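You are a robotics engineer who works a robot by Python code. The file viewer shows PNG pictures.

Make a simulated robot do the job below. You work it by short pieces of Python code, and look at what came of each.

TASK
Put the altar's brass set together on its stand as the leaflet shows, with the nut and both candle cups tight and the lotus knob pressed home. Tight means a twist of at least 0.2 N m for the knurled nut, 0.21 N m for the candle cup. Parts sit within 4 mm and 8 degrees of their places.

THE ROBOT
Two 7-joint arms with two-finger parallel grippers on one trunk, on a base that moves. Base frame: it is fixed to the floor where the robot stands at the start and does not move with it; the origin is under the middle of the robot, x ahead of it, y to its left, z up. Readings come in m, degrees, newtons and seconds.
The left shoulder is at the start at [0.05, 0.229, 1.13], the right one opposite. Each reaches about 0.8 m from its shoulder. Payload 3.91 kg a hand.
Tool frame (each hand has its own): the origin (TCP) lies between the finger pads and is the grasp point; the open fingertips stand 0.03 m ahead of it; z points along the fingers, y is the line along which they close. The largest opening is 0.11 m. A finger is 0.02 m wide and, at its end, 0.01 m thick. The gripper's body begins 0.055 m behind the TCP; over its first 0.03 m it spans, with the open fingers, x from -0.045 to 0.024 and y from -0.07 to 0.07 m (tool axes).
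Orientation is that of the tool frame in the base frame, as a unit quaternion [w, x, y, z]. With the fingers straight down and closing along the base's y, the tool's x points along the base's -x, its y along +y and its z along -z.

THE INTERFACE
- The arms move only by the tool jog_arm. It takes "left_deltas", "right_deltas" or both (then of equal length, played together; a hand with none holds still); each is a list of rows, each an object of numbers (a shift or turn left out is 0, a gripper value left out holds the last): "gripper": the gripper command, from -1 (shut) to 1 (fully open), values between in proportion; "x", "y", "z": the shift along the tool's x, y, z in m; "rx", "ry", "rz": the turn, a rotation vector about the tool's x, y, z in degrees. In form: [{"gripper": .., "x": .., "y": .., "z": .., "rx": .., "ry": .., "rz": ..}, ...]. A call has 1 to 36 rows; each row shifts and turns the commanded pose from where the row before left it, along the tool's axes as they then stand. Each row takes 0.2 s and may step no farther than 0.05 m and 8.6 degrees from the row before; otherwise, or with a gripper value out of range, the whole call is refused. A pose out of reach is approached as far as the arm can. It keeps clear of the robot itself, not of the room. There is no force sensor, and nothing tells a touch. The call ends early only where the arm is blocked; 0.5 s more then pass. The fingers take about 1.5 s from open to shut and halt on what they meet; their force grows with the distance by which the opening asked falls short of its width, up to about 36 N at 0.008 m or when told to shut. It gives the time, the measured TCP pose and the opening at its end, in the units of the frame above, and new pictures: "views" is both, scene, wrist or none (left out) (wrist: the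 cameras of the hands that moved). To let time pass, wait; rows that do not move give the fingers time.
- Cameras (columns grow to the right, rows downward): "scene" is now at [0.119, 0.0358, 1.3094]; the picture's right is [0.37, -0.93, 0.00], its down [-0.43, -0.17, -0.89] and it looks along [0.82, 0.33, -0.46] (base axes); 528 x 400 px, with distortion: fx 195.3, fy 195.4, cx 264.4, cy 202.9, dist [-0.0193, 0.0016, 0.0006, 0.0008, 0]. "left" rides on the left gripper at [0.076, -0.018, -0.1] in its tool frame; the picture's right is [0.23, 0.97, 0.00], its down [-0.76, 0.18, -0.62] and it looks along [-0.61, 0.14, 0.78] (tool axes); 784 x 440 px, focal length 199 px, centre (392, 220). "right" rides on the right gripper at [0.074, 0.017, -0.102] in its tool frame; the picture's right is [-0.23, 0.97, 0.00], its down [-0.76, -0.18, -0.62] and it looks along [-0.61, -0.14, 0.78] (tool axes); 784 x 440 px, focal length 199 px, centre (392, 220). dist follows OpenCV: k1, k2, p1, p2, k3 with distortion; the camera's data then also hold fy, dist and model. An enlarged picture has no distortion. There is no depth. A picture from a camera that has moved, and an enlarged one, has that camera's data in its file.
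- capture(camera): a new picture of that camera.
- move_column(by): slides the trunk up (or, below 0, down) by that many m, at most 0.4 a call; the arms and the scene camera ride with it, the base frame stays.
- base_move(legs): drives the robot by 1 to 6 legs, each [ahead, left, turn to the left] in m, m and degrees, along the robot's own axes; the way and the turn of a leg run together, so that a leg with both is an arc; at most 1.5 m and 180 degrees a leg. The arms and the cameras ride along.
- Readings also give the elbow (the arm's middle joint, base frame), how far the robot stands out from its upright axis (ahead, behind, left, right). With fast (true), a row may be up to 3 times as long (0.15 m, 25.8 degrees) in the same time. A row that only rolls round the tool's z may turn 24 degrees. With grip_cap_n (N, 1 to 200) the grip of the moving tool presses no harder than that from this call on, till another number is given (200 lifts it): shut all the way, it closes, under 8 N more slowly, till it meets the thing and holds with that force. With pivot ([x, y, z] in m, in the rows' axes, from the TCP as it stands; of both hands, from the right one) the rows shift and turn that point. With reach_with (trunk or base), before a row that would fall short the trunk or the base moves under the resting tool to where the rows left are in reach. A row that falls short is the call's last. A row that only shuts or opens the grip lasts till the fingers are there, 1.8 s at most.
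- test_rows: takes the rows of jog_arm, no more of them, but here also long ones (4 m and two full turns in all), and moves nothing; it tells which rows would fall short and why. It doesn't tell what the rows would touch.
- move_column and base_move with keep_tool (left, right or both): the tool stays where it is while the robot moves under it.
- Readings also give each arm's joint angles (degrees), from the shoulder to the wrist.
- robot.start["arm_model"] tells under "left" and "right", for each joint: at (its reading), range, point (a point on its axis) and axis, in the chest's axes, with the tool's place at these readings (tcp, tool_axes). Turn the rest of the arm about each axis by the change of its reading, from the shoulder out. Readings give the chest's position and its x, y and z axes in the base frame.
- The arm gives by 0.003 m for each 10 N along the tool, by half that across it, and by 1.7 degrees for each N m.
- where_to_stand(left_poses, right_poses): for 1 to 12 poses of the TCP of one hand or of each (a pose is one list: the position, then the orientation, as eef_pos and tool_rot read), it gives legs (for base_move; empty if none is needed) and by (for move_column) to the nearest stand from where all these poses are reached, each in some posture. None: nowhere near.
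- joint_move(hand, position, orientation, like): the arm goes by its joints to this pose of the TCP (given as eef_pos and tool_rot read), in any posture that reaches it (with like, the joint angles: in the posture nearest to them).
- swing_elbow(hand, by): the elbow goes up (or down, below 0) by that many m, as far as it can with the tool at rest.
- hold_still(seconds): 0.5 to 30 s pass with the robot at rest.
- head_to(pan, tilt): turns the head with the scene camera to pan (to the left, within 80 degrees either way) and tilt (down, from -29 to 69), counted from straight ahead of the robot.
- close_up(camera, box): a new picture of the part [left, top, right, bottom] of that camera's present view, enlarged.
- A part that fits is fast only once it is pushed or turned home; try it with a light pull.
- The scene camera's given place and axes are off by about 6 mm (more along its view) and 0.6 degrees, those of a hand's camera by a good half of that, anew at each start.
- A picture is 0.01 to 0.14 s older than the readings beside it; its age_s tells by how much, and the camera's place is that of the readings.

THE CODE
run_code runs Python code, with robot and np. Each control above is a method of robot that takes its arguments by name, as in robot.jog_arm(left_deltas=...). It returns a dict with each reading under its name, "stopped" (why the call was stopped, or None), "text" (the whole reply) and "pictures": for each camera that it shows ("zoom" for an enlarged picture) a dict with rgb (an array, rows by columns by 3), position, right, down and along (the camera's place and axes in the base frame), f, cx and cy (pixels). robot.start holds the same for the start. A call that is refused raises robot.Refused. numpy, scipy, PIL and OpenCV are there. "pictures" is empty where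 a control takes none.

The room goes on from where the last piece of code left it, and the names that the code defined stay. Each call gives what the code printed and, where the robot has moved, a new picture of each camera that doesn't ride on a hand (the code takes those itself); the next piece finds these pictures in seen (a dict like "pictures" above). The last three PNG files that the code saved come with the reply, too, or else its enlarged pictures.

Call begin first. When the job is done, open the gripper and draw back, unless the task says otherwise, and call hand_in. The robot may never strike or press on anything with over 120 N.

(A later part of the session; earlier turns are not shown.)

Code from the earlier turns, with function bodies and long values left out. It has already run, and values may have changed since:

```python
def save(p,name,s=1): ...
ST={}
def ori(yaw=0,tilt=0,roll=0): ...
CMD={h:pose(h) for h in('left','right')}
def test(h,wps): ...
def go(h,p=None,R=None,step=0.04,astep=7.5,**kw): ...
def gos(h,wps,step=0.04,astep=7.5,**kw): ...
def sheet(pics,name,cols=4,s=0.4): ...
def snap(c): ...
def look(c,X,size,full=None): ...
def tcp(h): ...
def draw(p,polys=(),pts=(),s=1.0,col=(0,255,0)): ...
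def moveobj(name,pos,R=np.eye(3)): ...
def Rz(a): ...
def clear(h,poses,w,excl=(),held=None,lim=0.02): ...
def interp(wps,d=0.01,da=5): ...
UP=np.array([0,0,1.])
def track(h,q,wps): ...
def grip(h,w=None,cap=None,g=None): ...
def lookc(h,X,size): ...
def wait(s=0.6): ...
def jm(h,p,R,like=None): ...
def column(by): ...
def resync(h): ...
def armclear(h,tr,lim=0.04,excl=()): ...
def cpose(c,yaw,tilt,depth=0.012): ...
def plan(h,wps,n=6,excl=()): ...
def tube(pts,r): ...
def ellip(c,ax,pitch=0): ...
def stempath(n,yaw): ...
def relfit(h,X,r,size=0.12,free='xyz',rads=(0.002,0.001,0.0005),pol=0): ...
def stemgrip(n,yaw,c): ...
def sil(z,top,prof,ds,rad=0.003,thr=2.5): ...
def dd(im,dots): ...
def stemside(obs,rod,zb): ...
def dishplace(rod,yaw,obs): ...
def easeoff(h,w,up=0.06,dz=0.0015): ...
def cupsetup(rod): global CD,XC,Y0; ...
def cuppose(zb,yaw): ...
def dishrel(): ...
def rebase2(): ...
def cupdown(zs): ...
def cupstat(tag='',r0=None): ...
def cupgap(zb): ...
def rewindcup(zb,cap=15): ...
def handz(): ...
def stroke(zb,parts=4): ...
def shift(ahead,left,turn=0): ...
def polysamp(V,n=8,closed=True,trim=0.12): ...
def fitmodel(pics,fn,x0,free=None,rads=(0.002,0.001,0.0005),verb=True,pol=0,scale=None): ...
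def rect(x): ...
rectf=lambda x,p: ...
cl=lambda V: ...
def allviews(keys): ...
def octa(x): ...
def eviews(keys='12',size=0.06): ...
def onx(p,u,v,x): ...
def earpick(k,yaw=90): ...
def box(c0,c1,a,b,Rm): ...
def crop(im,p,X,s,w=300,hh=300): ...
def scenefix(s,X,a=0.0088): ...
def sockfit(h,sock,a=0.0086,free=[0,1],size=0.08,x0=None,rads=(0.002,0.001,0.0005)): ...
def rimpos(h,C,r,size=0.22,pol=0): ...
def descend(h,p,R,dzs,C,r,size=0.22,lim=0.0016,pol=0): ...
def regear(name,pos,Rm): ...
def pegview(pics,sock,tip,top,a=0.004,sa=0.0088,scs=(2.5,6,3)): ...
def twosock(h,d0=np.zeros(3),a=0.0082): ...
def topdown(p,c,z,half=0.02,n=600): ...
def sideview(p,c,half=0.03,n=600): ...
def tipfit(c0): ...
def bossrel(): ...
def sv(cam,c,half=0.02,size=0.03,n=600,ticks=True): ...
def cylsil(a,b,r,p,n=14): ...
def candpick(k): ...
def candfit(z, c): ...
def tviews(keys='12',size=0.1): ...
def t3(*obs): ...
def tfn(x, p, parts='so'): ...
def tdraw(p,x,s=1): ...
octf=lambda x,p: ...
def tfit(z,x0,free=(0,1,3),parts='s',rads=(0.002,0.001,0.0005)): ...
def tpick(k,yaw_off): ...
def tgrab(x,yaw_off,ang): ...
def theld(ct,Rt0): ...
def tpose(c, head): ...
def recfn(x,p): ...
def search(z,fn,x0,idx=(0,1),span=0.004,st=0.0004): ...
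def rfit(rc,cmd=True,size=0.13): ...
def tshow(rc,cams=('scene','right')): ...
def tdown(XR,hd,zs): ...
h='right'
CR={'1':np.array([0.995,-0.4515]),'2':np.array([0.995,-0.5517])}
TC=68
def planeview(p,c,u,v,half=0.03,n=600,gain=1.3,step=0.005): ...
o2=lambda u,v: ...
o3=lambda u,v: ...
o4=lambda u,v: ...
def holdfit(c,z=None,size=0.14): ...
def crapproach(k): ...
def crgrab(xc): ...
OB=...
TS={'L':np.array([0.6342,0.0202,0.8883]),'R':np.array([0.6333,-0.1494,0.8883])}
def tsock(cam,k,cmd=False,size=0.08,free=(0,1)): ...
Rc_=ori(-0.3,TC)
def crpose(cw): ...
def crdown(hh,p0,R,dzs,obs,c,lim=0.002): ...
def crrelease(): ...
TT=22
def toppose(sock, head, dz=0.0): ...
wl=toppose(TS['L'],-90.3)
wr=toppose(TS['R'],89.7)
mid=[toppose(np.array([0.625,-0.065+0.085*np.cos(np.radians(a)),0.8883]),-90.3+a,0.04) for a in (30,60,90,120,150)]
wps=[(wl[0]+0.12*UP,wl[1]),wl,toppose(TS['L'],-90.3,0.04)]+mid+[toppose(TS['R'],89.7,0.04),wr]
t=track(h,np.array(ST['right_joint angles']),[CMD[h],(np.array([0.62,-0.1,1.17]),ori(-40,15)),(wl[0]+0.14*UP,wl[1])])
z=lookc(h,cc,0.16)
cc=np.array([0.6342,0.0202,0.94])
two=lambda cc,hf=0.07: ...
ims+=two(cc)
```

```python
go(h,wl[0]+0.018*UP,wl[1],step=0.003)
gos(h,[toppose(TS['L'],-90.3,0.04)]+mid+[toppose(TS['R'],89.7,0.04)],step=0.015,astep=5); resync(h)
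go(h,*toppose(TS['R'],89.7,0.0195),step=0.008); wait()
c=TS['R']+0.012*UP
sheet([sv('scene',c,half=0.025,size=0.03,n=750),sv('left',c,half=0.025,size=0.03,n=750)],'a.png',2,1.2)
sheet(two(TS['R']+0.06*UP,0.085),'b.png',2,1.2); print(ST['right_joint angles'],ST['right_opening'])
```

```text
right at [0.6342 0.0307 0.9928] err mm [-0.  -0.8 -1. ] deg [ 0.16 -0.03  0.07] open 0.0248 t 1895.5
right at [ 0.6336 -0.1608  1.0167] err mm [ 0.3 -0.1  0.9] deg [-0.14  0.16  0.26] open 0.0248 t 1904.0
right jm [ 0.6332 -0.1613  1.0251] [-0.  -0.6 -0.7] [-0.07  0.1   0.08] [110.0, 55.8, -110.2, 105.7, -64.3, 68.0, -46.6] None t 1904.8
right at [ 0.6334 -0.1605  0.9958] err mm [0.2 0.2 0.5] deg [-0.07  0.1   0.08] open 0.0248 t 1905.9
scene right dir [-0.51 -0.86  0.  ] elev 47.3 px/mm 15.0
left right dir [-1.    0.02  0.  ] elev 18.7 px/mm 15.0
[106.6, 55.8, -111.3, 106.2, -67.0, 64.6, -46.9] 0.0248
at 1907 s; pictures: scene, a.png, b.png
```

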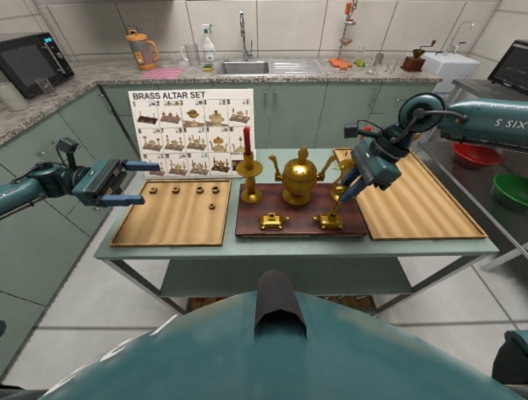

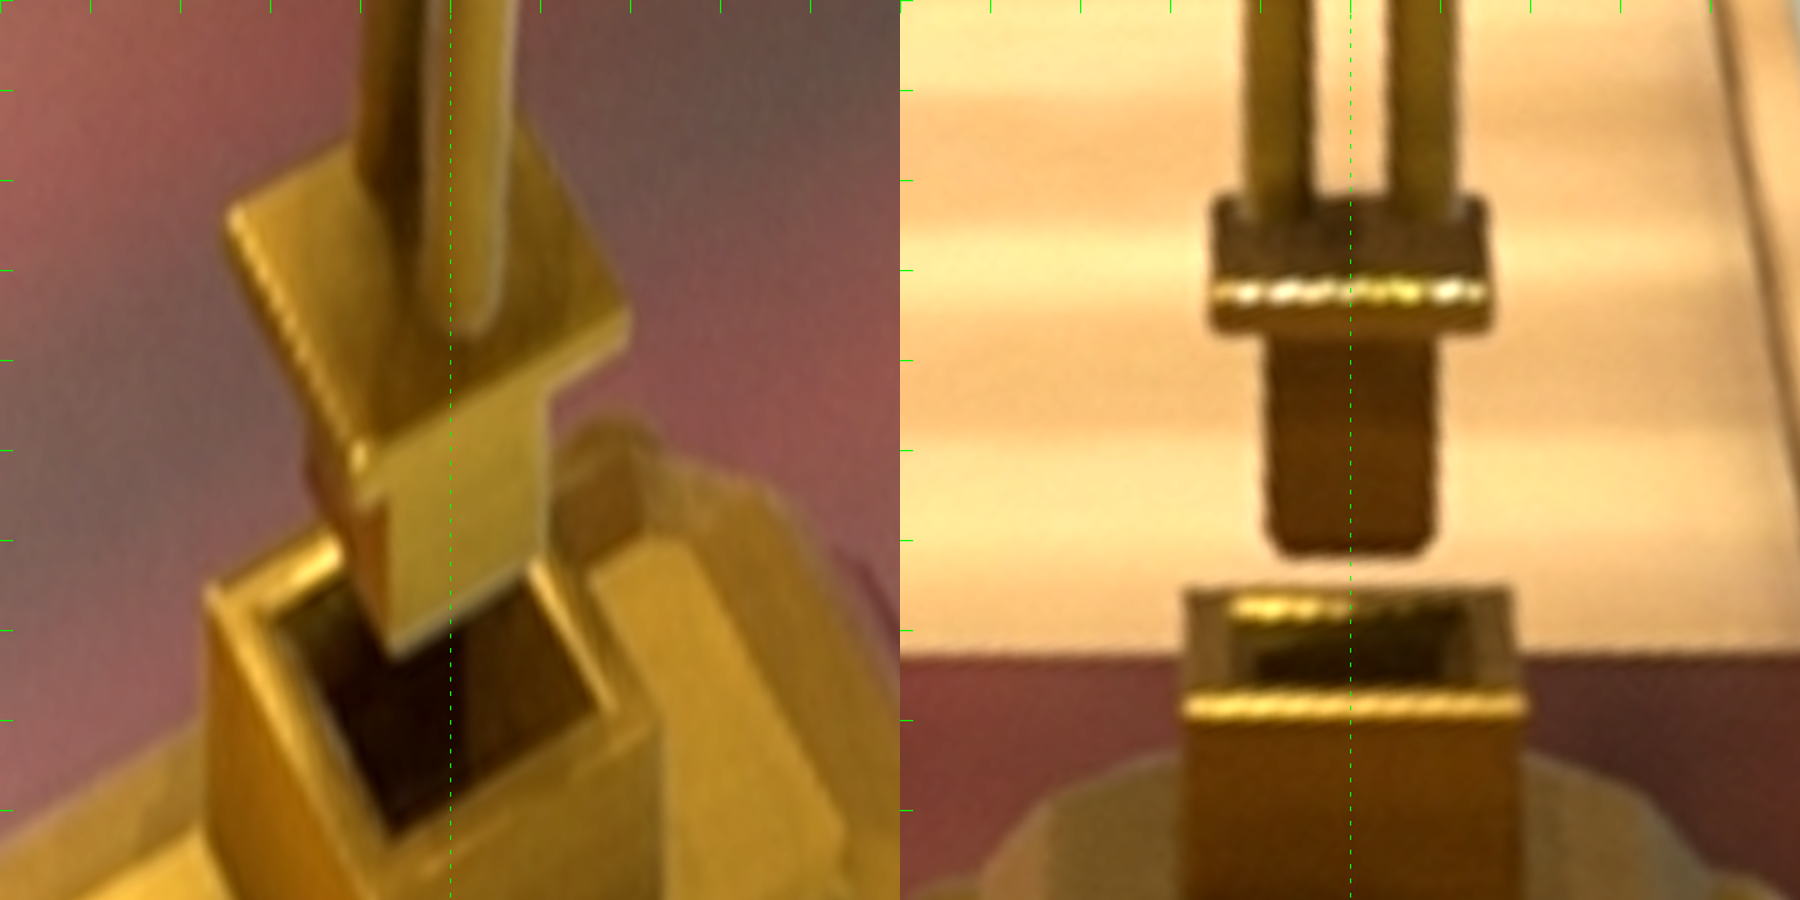

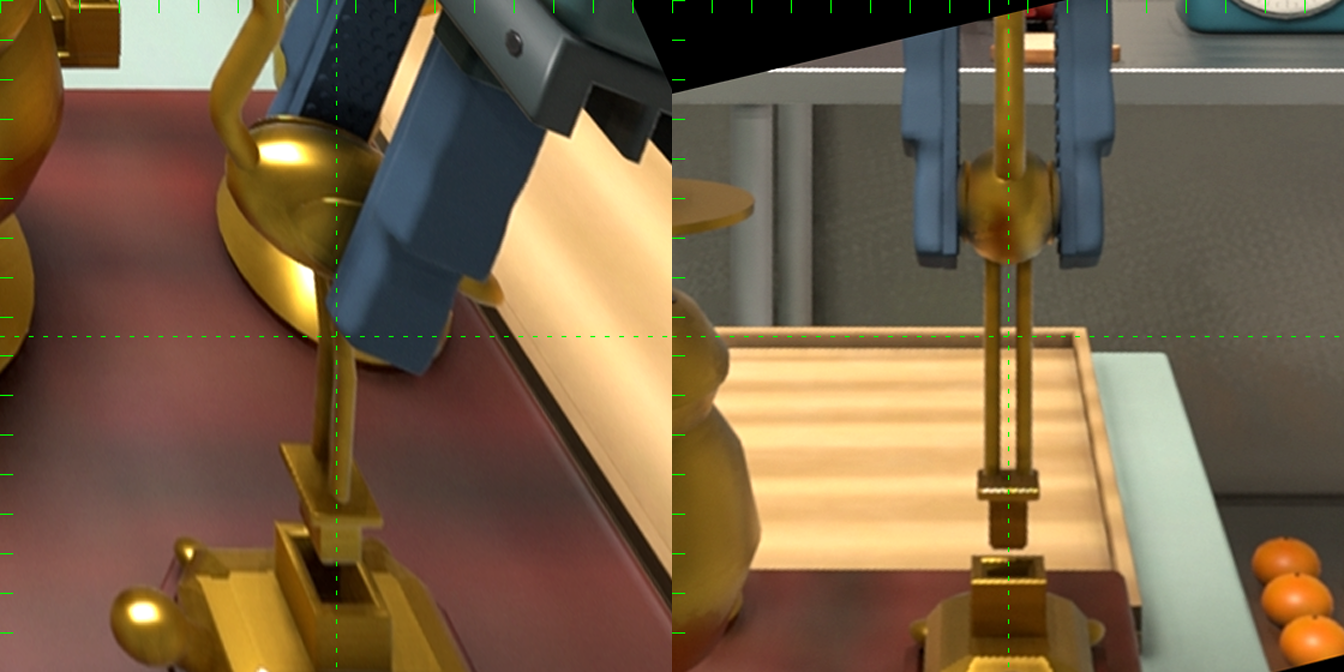

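```python
E0=0.0; p0=CMD[h][0]+[0,-0.0003,0]
ims=crdown(h,p0,wr[1],[-0.006,-0.010,-0.014,-0.017,-0.0195,-0.0215,-0.0235],'left',c); sheet(ims,'a.png',4,1.1)
```

```text
-0.006 [-0.5 -0.1 -1.5]
-0.01 [-0.3  0.8 -1.6]
-0.014 [ 0.   0.1 -1.2]
-0.017 [-0.9  1.6 -0.8]
-0.0195 [ 0.6  1.  -0.4]
-0.0215 [0.5 1.  1.6]
-0.0235 [0.5 1.  3.6]
at 1915 s; pictures: scene, a.png
```

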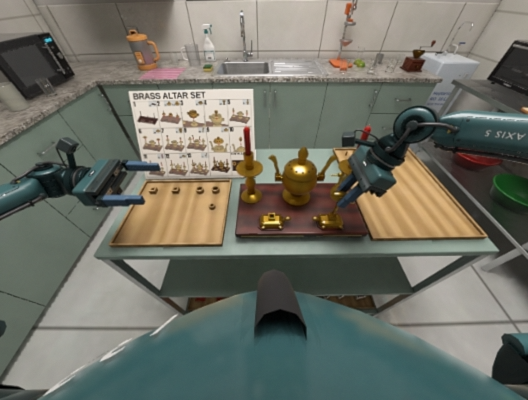

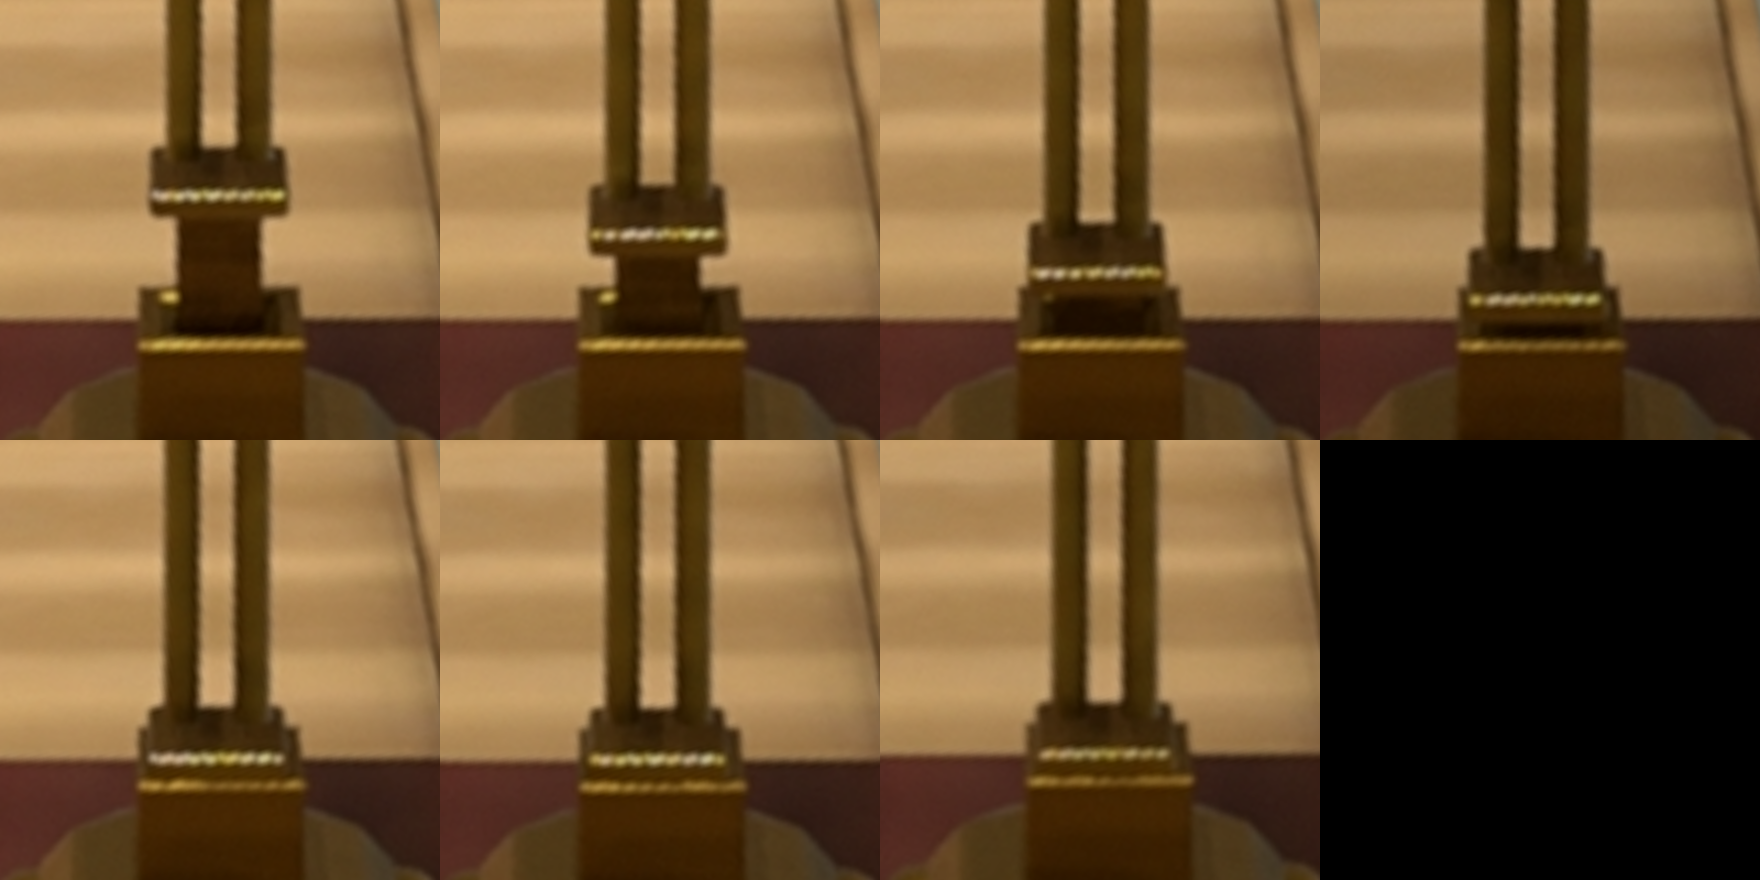

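```python
p,R=CMD[h]; go(h,p+0.0035*UP,quiet=True); grip(h,0.046); wait(); p,R=CMD[h]
go(h,p-0.04*R[:,2],step=0.01); go(h,p-0.15*R[:,2],step=0.025); wait()
moveobj('crane1',[0.6333,-0.1494,0.826+0.0468],Rz(180))
sheet(two(TS['R']+0.07*UP,0.09),'a.png',2,1.2)
gos(h,[([0.63,-0.33,1.2],ori(45,22)),([0.66,-0.42,1.25],ori(0,35))],step=0.04)
gos('left',[([0.60,0.45,1.10],ori(-70,84)),([0.58,0.55,1.22],ori(-55,80))],step=0.04)
shift(0,-0.32); shift(0.025,0)
print(tcp('left')[0],tcp('right')[0],ST['right_joint angles'],ST['stands out'])
```

```text
right opening 0.0458 None
right at [ 0.6335 -0.1756  1.0123] err mm [ 0.3  0.4 -0.1] deg [0.09 0.08 0.08] open 0.0458 t 1918.0
right at [ 0.6318 -0.2172  1.1159] err mm [-1.2  0.   1.5] deg [0.09 0.08 0.08] open 0.0458 t 1919.5
right at [ 0.6609 -0.4195  1.249 ] err mm [ 0.9  0.5 -1. ] deg [ 0.33 -0.09 -0.3 ] open 0.0458 t 1923.1
left at [0.5777 0.5464 1.2204] err mm [-2.3 -3.6  0.4] deg [ 0.13 -0.04 -0.09] open 0.0997 t 1925.1
None
base [ 0.1847 -0.2735 -0.5   ] chest [ 0.1861 -0.2764  1.1725]
None
base [ 0.211 -0.277 -0.5  ] chest [ 0.2095 -0.2776  1.1725]
[0.6008 0.2311 1.2208] [ 0.6808 -0.7371  1.2491] [137.4, 74.7, -103.6, 91.6, -86.4, 88.1, 16.3] [0.501, 0.295, 0.718, 0.58]
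at 1931 s; pictures: scene, a.png
```

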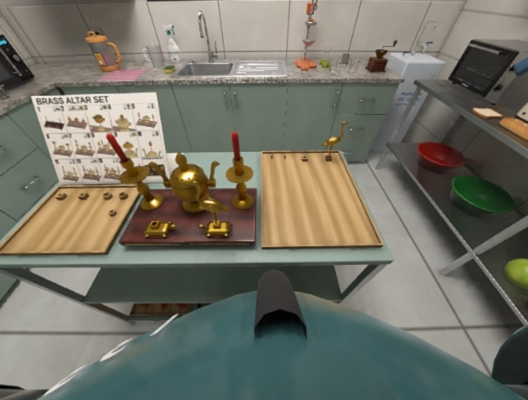

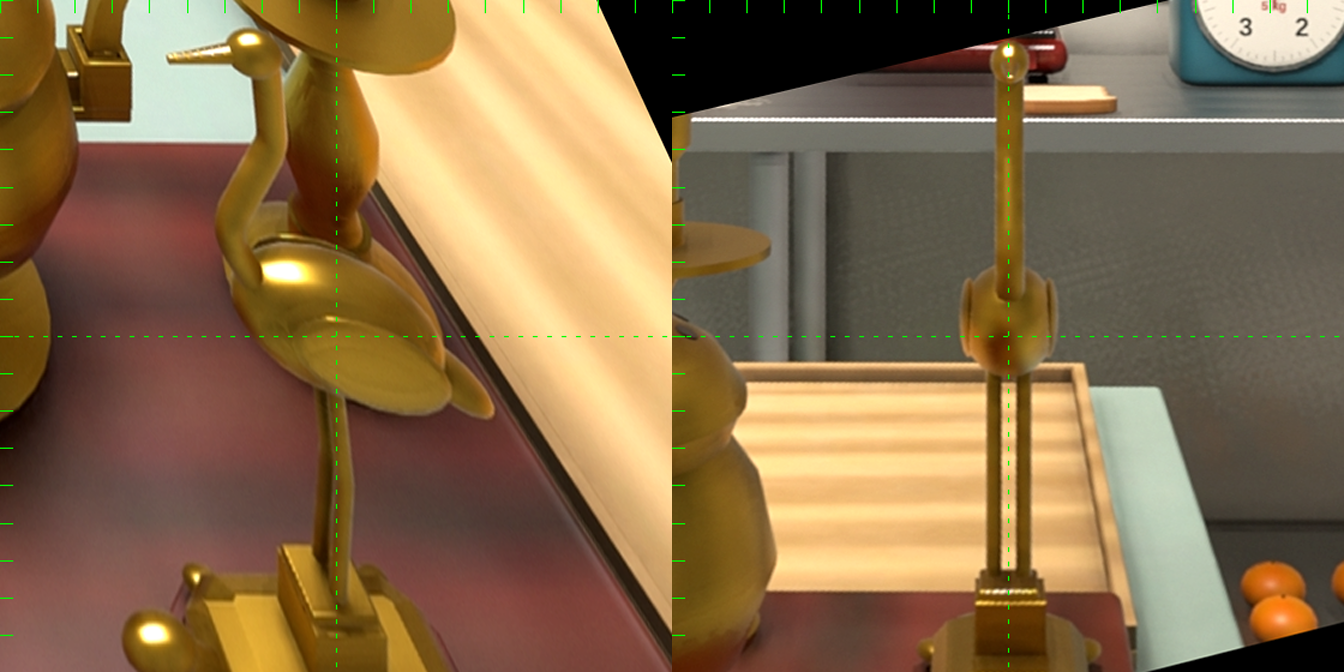

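```python
column(-0.07)
Rg=ori(0,TC)
jm(h,[0.78,-0.62,1.18],Rg,[78,65,-56,114,45,-66,-130]); grip(h,0.04)
go(h,[0.85,-0.56,0.98],Rg,step=0.03)
CR['2']=np.array([0.9945,-0.5505])
xc,pg,ims=crapproach('2'); sheet(ims,'a.png',2,1.2); print(ST['right_joint angles'])
```

```text
chest [ 0.21   -0.2767  1.1028] None
right jm [ 0.7796 -0.6203  1.1799] [-0.4 -0.3 -0.1] [0.06 0.16 0.01] [124.0, 68.3, -102.9, 107.3, 60.1, -53.0, -129.5] None t 1936.3
right opening 0.0398 None
right at [ 0.8482 -0.5602  0.98  ] err mm [-1.8 -0.2 -0. ] deg [ 0.05  0.07 -0.  ] open 0.0398 t 1938.7
right at [ 0.9222 -0.5477  0.9024] err mm [-0.9  1.  -0.4] deg [0.06 0.16 0.01] open 0.0398 t 1940.3
right jm [ 0.9235 -0.5485  0.9123] [ 0.4  0.2 -0.5] [0.06 0.16 0.01] [84.9, 40.7, -104.3, 76.0, 13.5, -33.4, -90.5] None t 1941.0
fit [ 0.9948 -0.5505] med 0.05 n 23
right opening 0.022 None
right at [ 0.9555 -0.5484  0.8886] err mm [-0.3  0.3 -1.1] deg [0.06 0.16 0.01] open 0.022 t 1944.2
[81.7, 33.8, -103.9, 62.1, 12.9, -26.6, -90.1]
at 1945 s; pictures: scene, a.png
```

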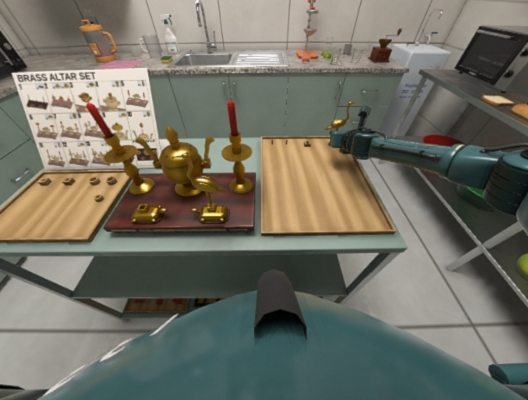

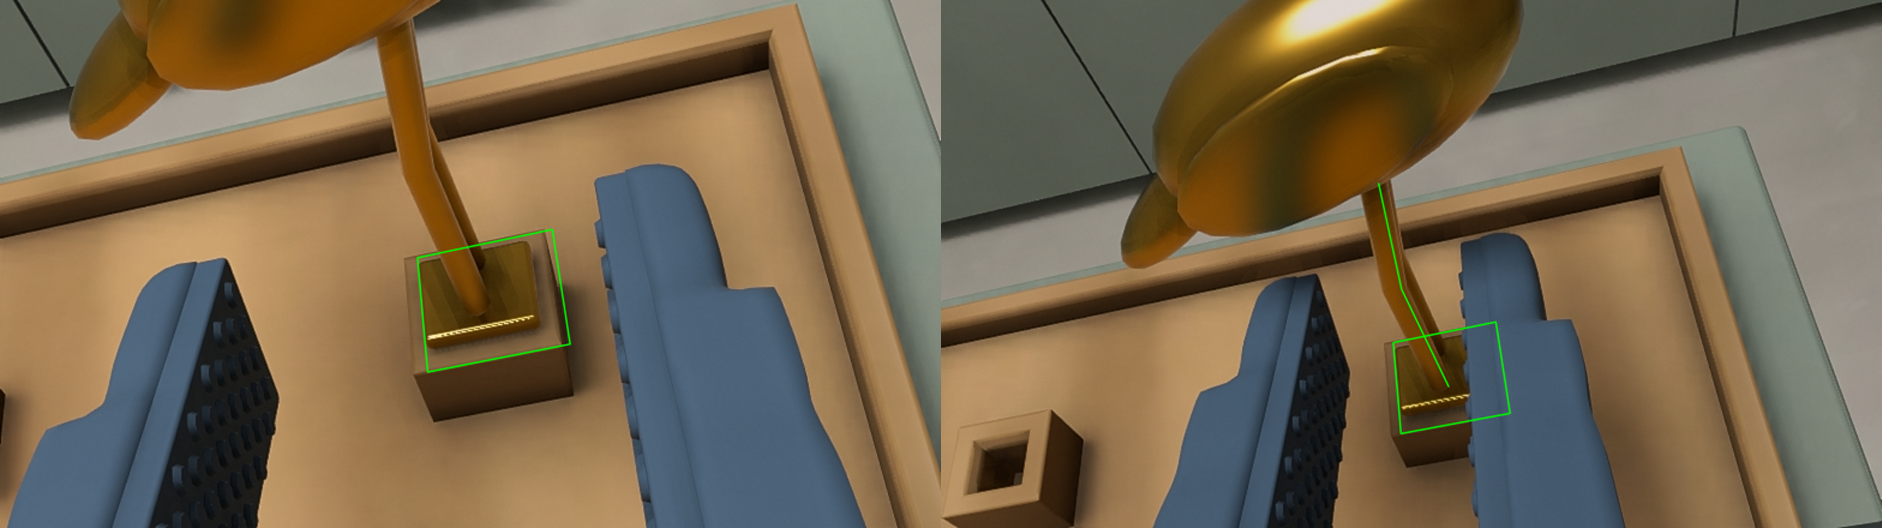

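```python
cB,ims=crgrab(xc+[0,0.0018]); print(cB*1000)
sheet(ims+[look('scene',[*xc,0.93],0.05)],'a.png',2,1.2)
```

```text
right at [ 0.9803 -0.5471  0.8797] err mm [ 1.3  0.2 -0.7] deg [0.06 0.16 0.01] open 0.022 t 1946.0
right opening 0.0047 None
right at [ 0.9785 -0.5462  0.8964] err mm [-0.5  1.   0. ] deg [ 0.12  0.15 -0.09] open 0.0046 t 1949.6
right at [ 0.9801 -0.5471  0.924 ] err mm [ 1.1  0.1 -1.4] deg [-0.05  0.24 -0.23] open 0.0046 t 1950.8
[-30.1335   1.8     29.1747]
at 1951 s; pictures: scene, a.png
```

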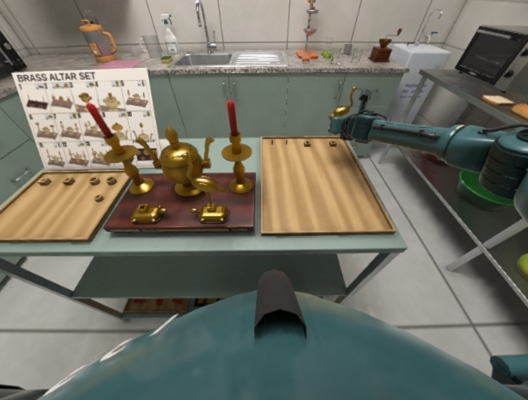

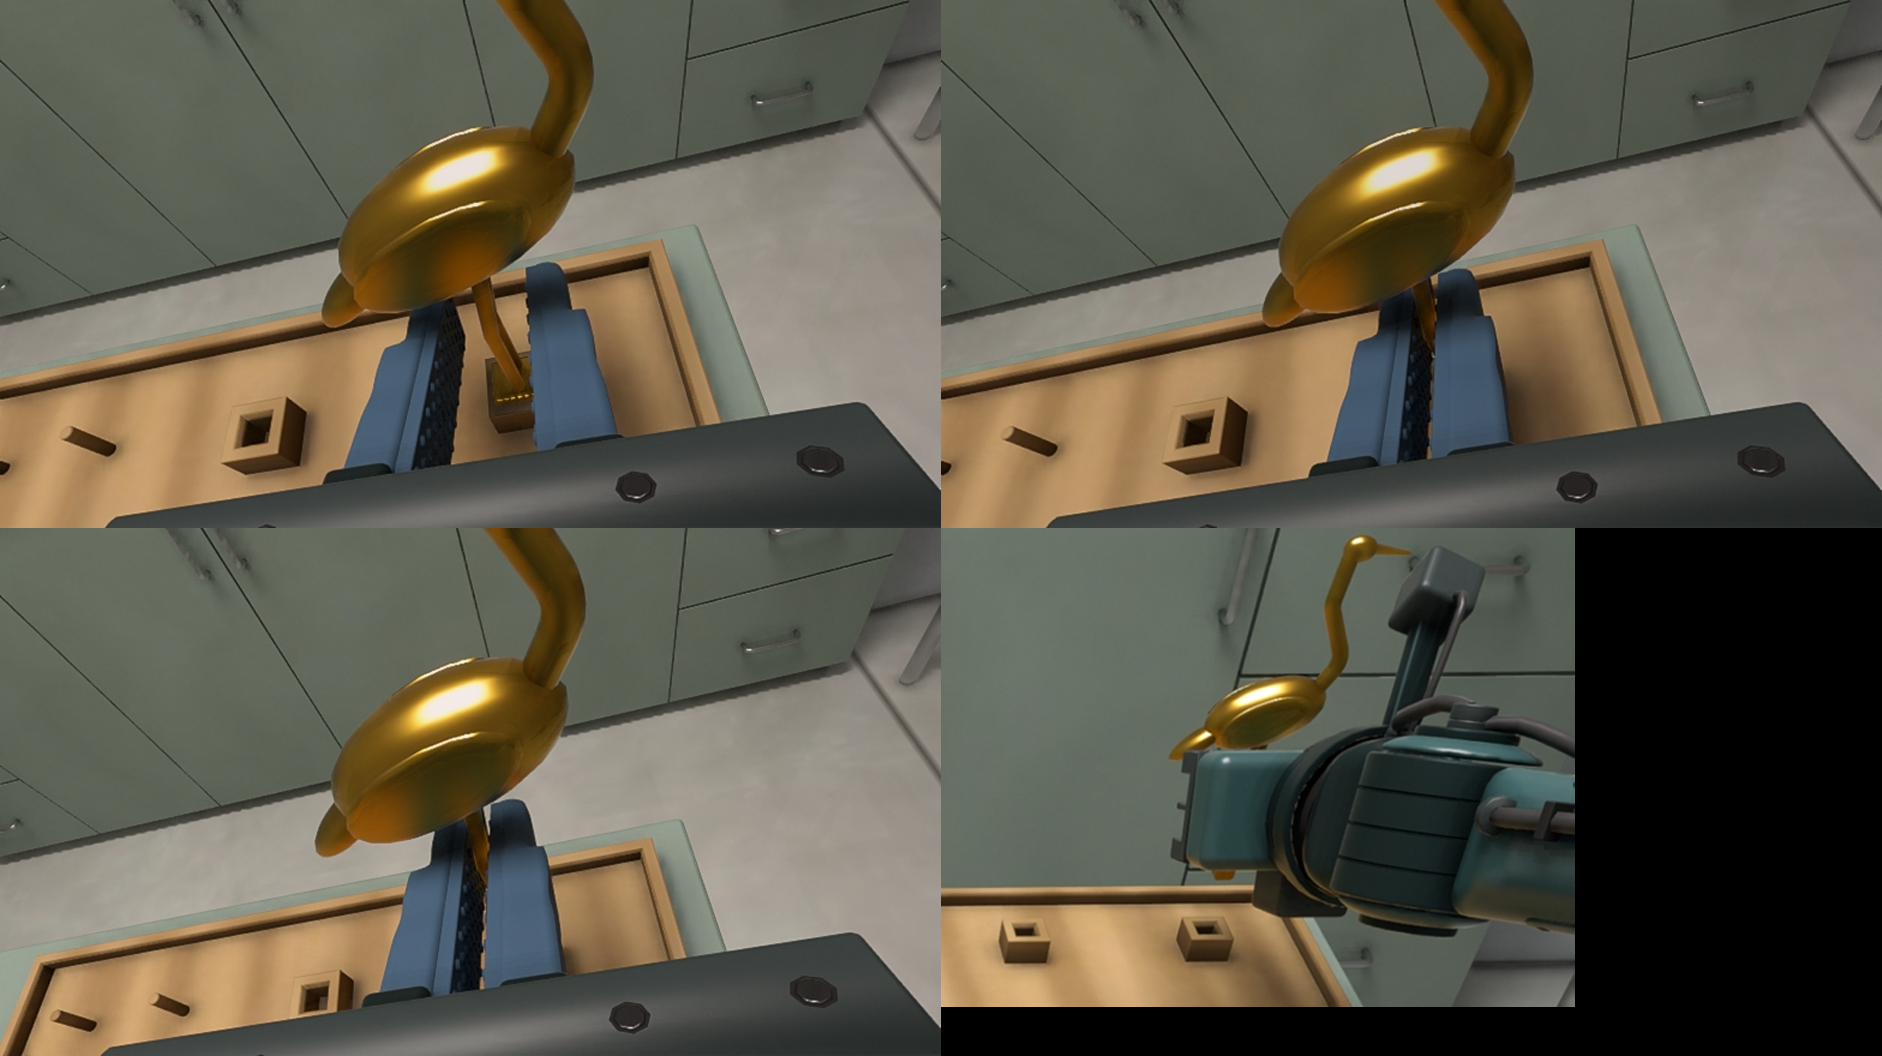

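```python
gos(h,[([0.90,-0.53,0.96],Rg),([0.745,-0.44,0.99],Rg)],step=0.025); wait()
shift(-0.22,0); print(tcp(h)[0]); shift(0,0.32); print(tcp(h)[0])
jm(h,[0.525,-0.11,0.995],Rg,ST['right_joint angles'])
go(h,[0.525,0.022,0.985],Rg,step=0.025); wait()
shift(0.075,0); print(tcp(h)[0],tcp('left')[0],ST['right_joint angles'],ST['left_joint angles'])
```

```text
right at [ 0.7446 -0.4389  0.9887] err mm [-0.4  1.1 -1.3] deg [ 0.03  0.17 -0.15] open 0.0047 t 1954.3
None
base [-0.009  -0.2754 -0.8   ] chest [-0.0127 -0.2749  1.1006]
[ 0.5224 -0.4396  0.99  ]
None
base [-0.0059  0.0369 -0.2   ] chest [-0.007   0.039   1.1014]
[ 0.527  -0.1251  0.9901]
right jm [ 0.5239 -0.1108  0.9958] [-1.1 -0.8  0.8] [ 0.09  0.16 -0.24] [96.2, 44.1, -104.0, 124.1, 18.7, -76.2, -84.1] None t 1962.0
right at [0.523  0.0223 0.9841] err mm [-2.   0.3 -0.9] deg [0.04 0.26 0.27] open 0.0046 t 1963.8
None
base [ 0.0707  0.0373 -0.6   ] chest [0.0685 0.0377 1.1021]
[0.6005 0.0209 0.9856] [0.4613 0.5446 1.1507] [92.2, 18.6, -100.5, 111.5, 20.5, -88.2, -80.1] [60.8, 102.6, -53.8, 78.5, -7.7, 78.3, -79.0]
at 1966 s; pictures: scene
```

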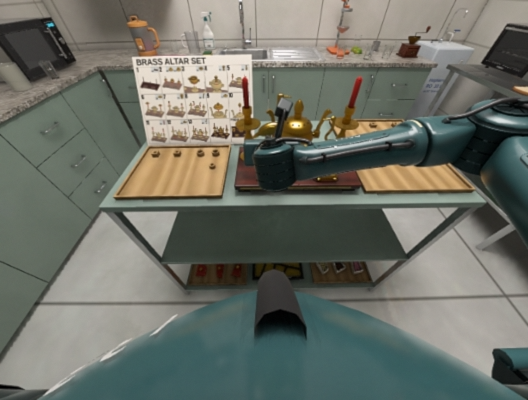

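```python
gos('left',[([0.55,0.44,1.08],ori(-65,82)),OB[0],OB[1]],step=0.035); wait()
resync(h)
go(h,crpose(TS['L']+0.045*UP),Rc_,step=0.015); go(h,crpose(TS['L']+0.0205*UP),Rc_,step=0.008); wait()
c=TS['L']+0.012*UP
ims=[sv('left',c,half=0.025,size=0.04,n=750)]
gos('left',[(OB[1][0]+[-0.03,0.0,0.01],ori(-75,86)),OB[2]],step=0.025); wait()
ims.append(sv('left',c,half=0.025,size=0.04,n=750)); sheet(ims,'a.png',2,1.2)
```

```text
left at [0.6232 0.2205 0.9329] err mm [-1.8  0.5 -2.1] deg [-0.14  0.17 -0.13] open 0.0997 t 1969.6
right jm [0.602  0.0197 0.9948] [ 1.5 -1.2 -0.8] [0.01 0.15 0.1 ] [93.4, 19.0, -99.3, 111.6, 22.1, -88.2, -81.2] None t 1971.0
right at [0.6191 0.0226 0.9724] err mm [0.6 0.6 0.2] deg [-0.04 -0.08 -0.01] open 0.0046 t 1972.4
right at [0.6191 0.0218 0.9477] err mm [ 0.7 -0.3  0. ] deg [ 0.06 -0.1   0.05] open 0.0046 t 1973.6
left right dir [-1.   -0.01  0.  ] elev 19.9 px/mm 15.0
left at [0.5499 0.1703 0.9492] err mm [-0.1  0.3 -0.8] deg [-0.21 -0.28  0.2 ] open 0.0997 t 1975.7
left right dir [-0.88 -0.48  0.  ] elev 25.2 px/mm 15.0
at 1976 s; pictures: scene, a.png
```

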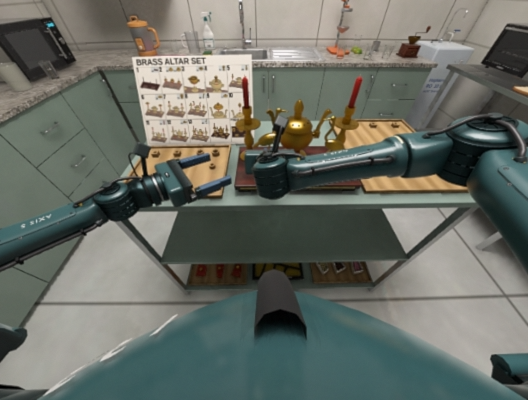

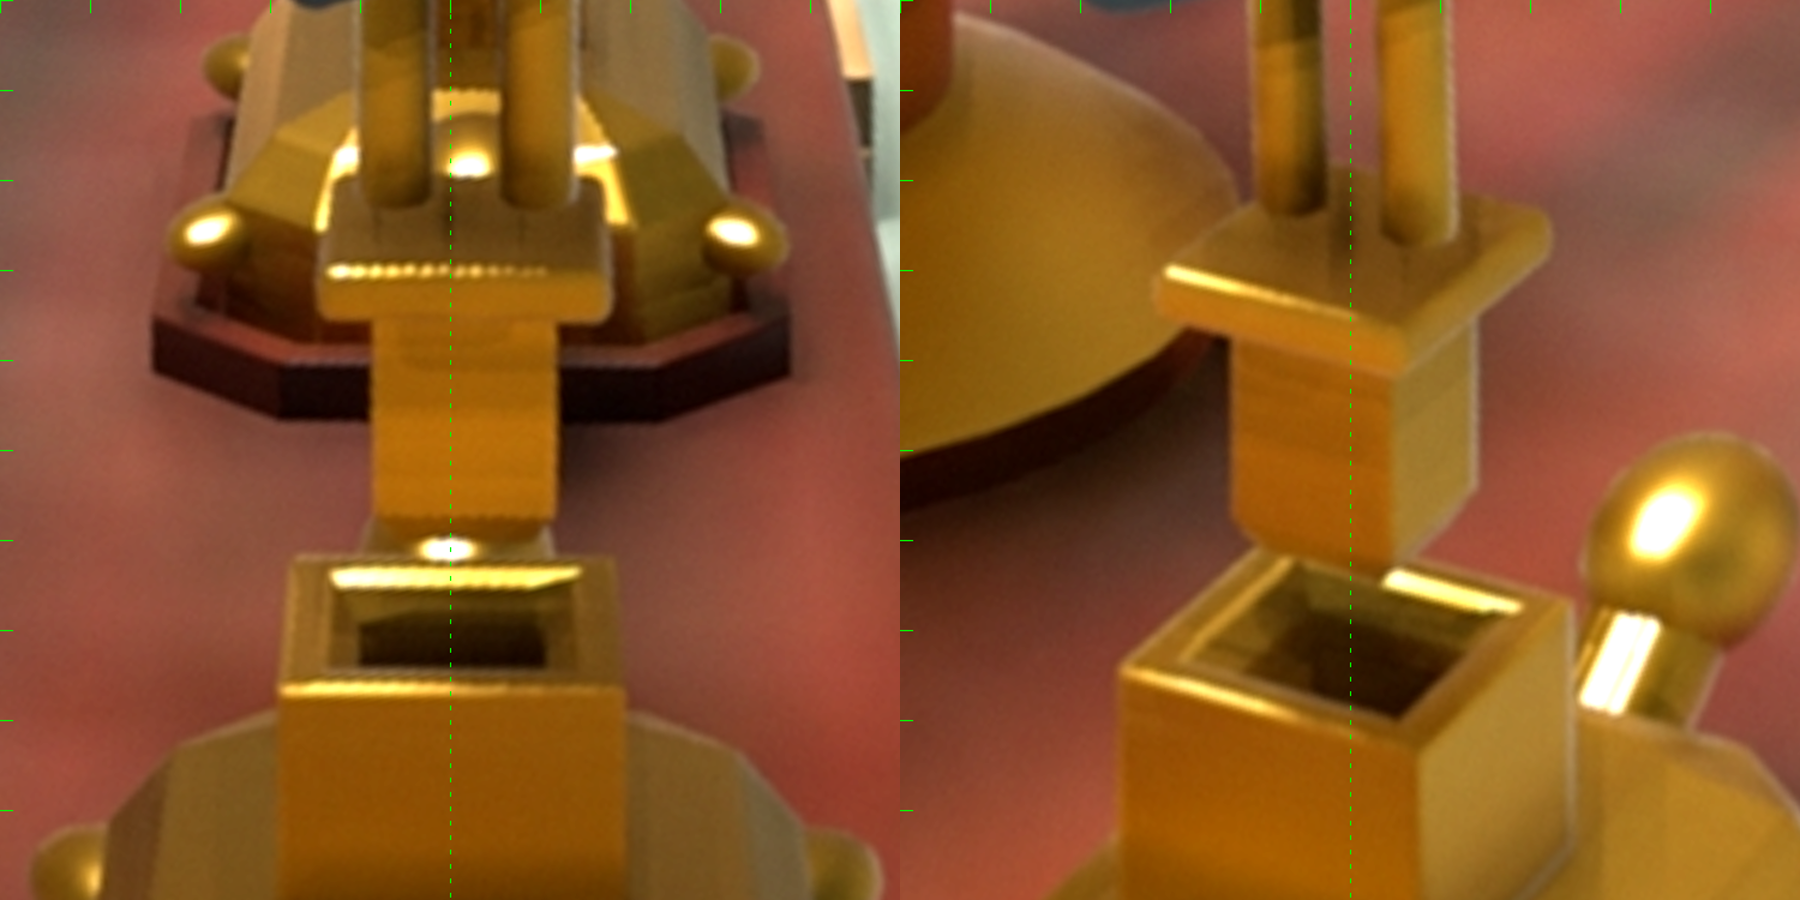

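```python
E0=0.0; p0=CMD[h][0]+[0.0007,-0.0004,0]
ims=crdown(h,p0,Rc_,[-0.006,-0.010,-0.014,-0.017,-0.0195,-0.0215,-0.0235],'left',c); sheet(ims,'a.png',4,1.1)
```

```text
-0.006 [ 0.1 -0.2 -0.8]
-0.01 [1.3 0.  0.1]
-0.014 [ 1.1  0.1 -0.6]
-0.017 [ 0.4 -0.3 -0.3]
-0.0195 [ 0.5  0.3 -0.1]
-0.0215 [0.9 0.  1. ]
-0.0235 [0.1 0.2 3.4]
at 1985 s; pictures: scene, a.png
```

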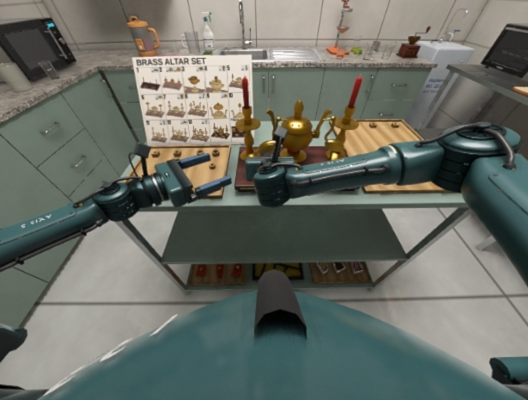

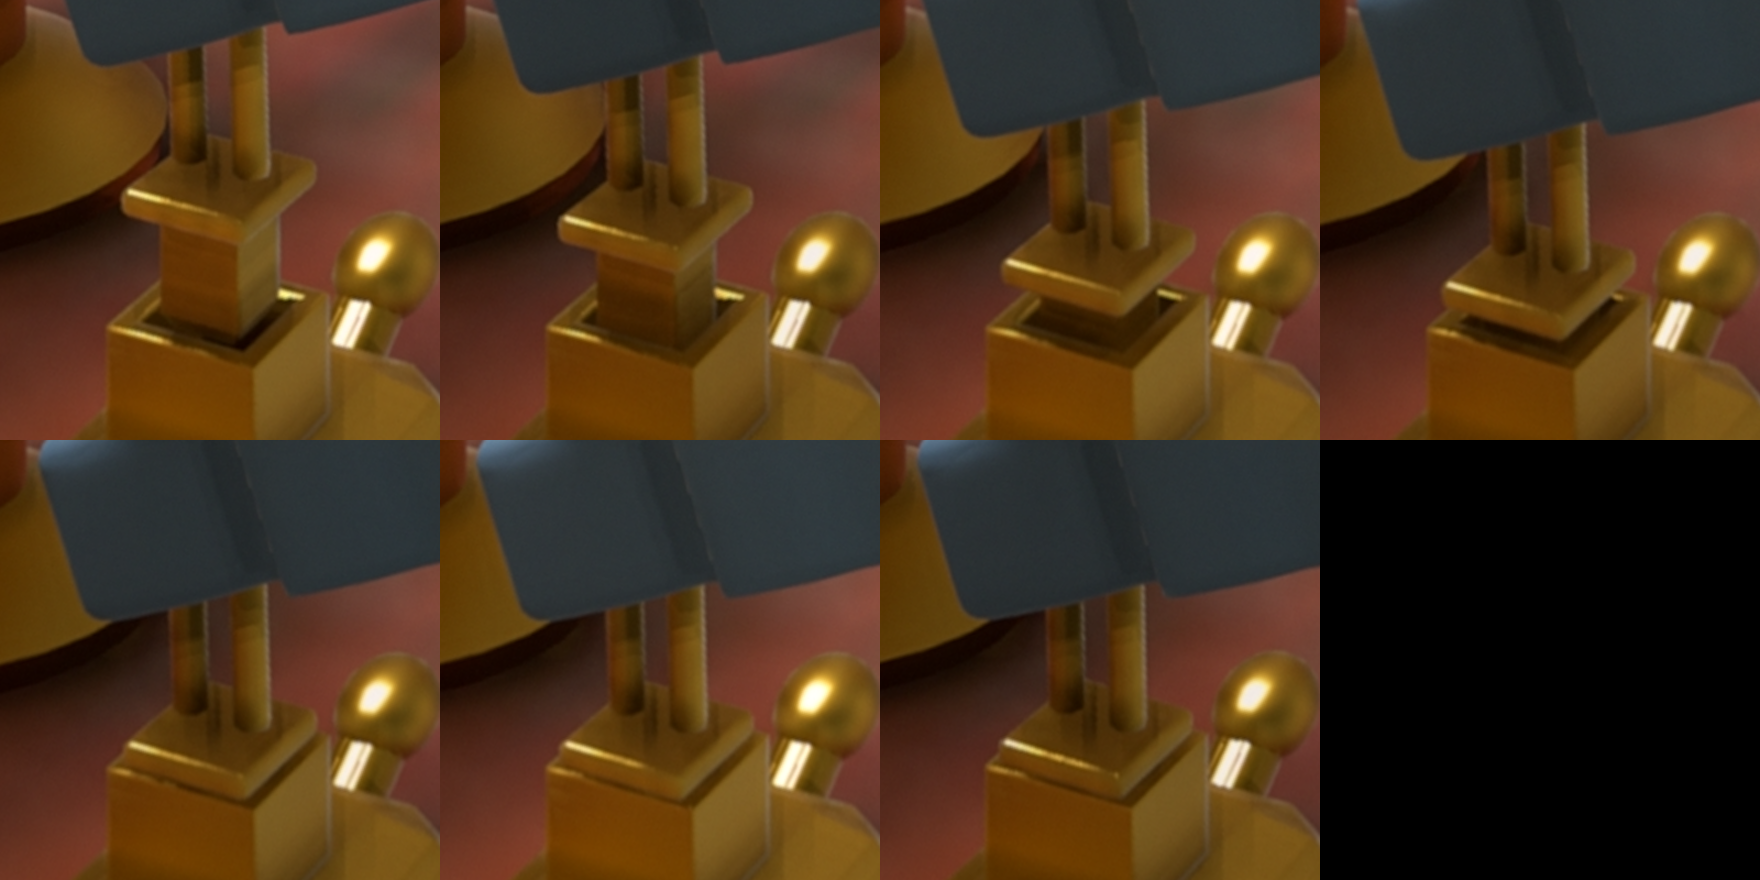

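```python
crrelease()
gos(h,[([0.52,0.0,1.0],Rc_),([0.50,-0.10,1.05],Rc_)],step=0.03); wait()
f=snap(h); v1=look(h,[0.70,-0.065,0.95],0.3,f)
gos(h,[([0.50,-0.30,1.12],ori(10,60)),([0.50,-0.42,1.15],ori(15,55))],step=0.04); grip(h,g=1,cap=200)
gos('left',[([0.54,0.26,0.99],ori(-55,85)),([0.53,0.33,1.03],ori(-58,85))],step=0.03); grip('left',g=1,cap=200); wait()
s=look('scene',[0.70,-0.065,0.95],0.2); l=look('left',[0.70,-0.04,0.95],0.26)
save(s,'a.png',2.4); sheet([v1,l],'b.png',2,1.2)
```

```text
right opening 0.0216 None
right at [0.5913 0.0224 0.9378] err mm [-0.   0.6 -0.6] deg [0.03 0.17 0.15] open 0.0216 t 1988.0
right at [0.5544 0.0218 0.9527] err mm [ 0.1 -0.2 -0.7] deg [0.09 0.16 0.06] open 0.0216 t 1989.1
right at [ 0.4994 -0.0997  1.0483] err mm [-0.6  0.3 -1.7] deg [0.03 0.17 0.15] open 0.0216 t 1992.2
right at [ 0.501  -0.1038  1.0507] err mm [  1.  316.2 -99.3] deg [  1.69 -12.76 -15.09] open 0.0216 t 1993.5
right opening 0.11 None
left at [0.5274 0.3315 1.0298] err mm [-2.6  1.5 -0.2] deg [ 0.04 -0.01  0.28] open 0.0997 t 1996.8
left opening 0.1095 None
at 1998 s; pictures: scene, a.png, b.png
```

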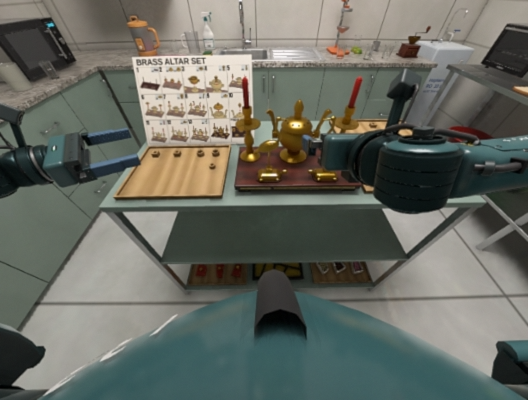

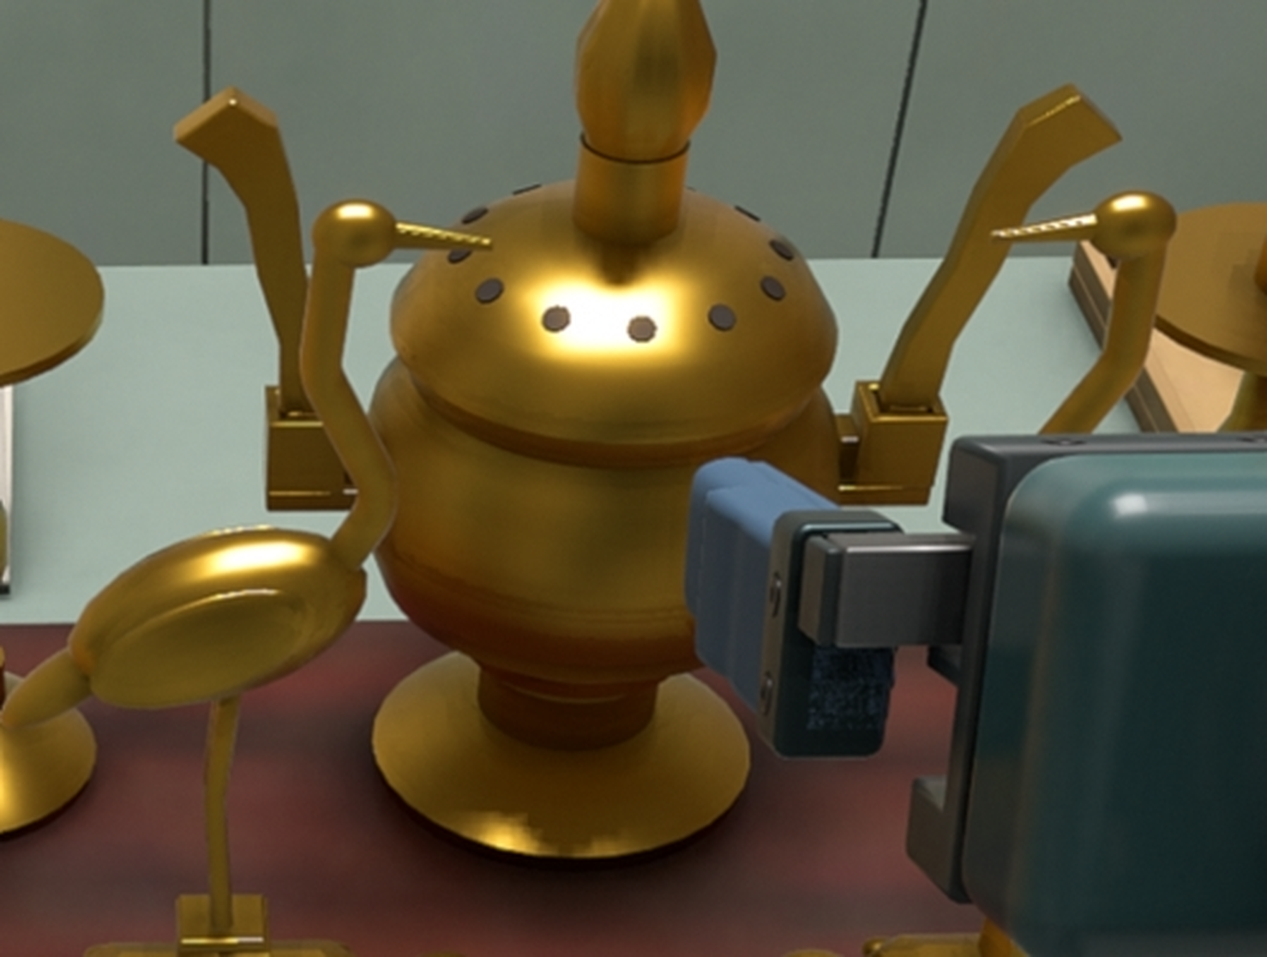

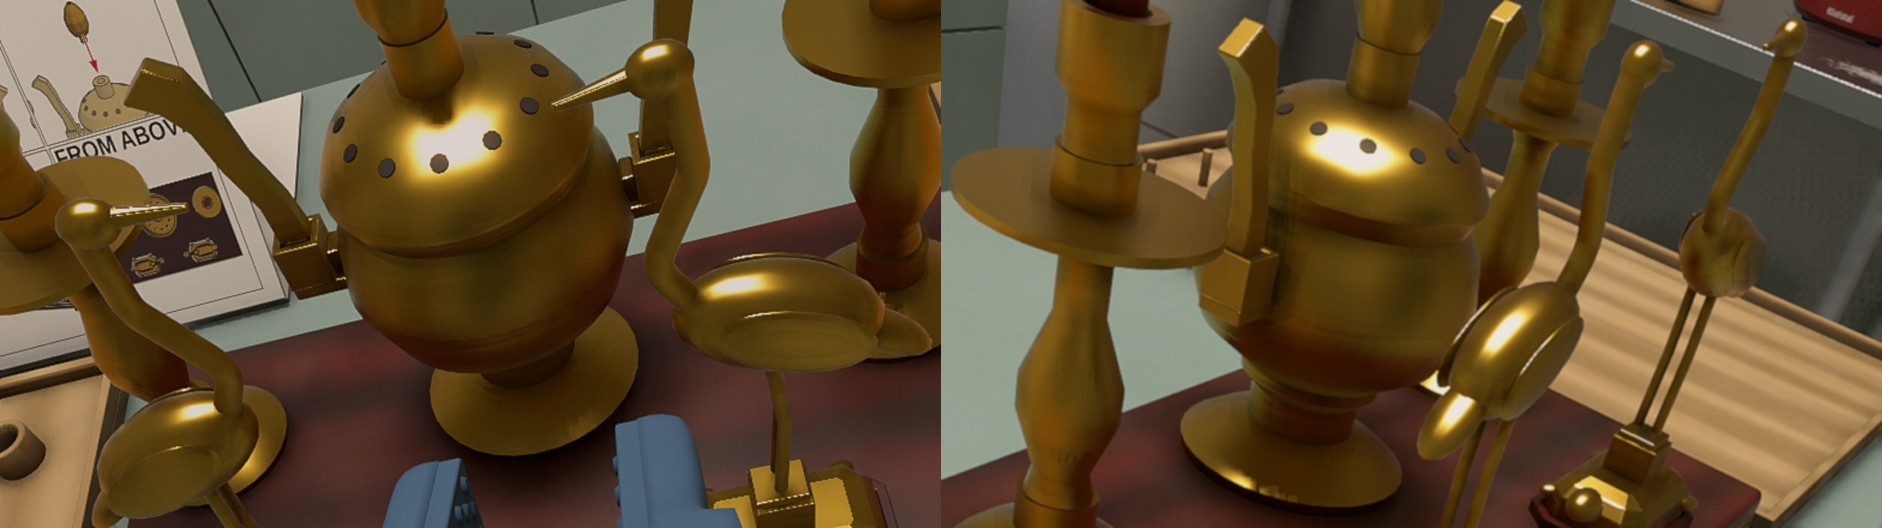

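```python
print(ST['right_joint angles'],ST['right_elbow'])
shift(-0.10,0)
p,R=CMD[h]; print(p)
r=test(h,[(p+[0.04,-0.15,0.03],R),(p+[0.08,-0.35,0.06],ori(10,60))])
print(r if not isinstance(r,dict) else r.get('text'))
```

```text
[97.8, 46.5, -91.9, 143.8, 28.7, -95.1, -85.6] [0.4435, -0.2884, 1.1336]
None
base [-0.0285  0.036  -0.8   ] chest [-0.0305  0.0385  1.1022]
[ 0.4009 -0.1042  1.0512]
right hand would fall short: row 2 (row 2: joint 7 at its end (1 is at the shoulder); short by 0.028 m and 2.0 degrees; another posture of the arm reaches the last pose; with reach_with the robot looks for a place from which the rows are in reach)
at 2000 s; pictures: scene
```

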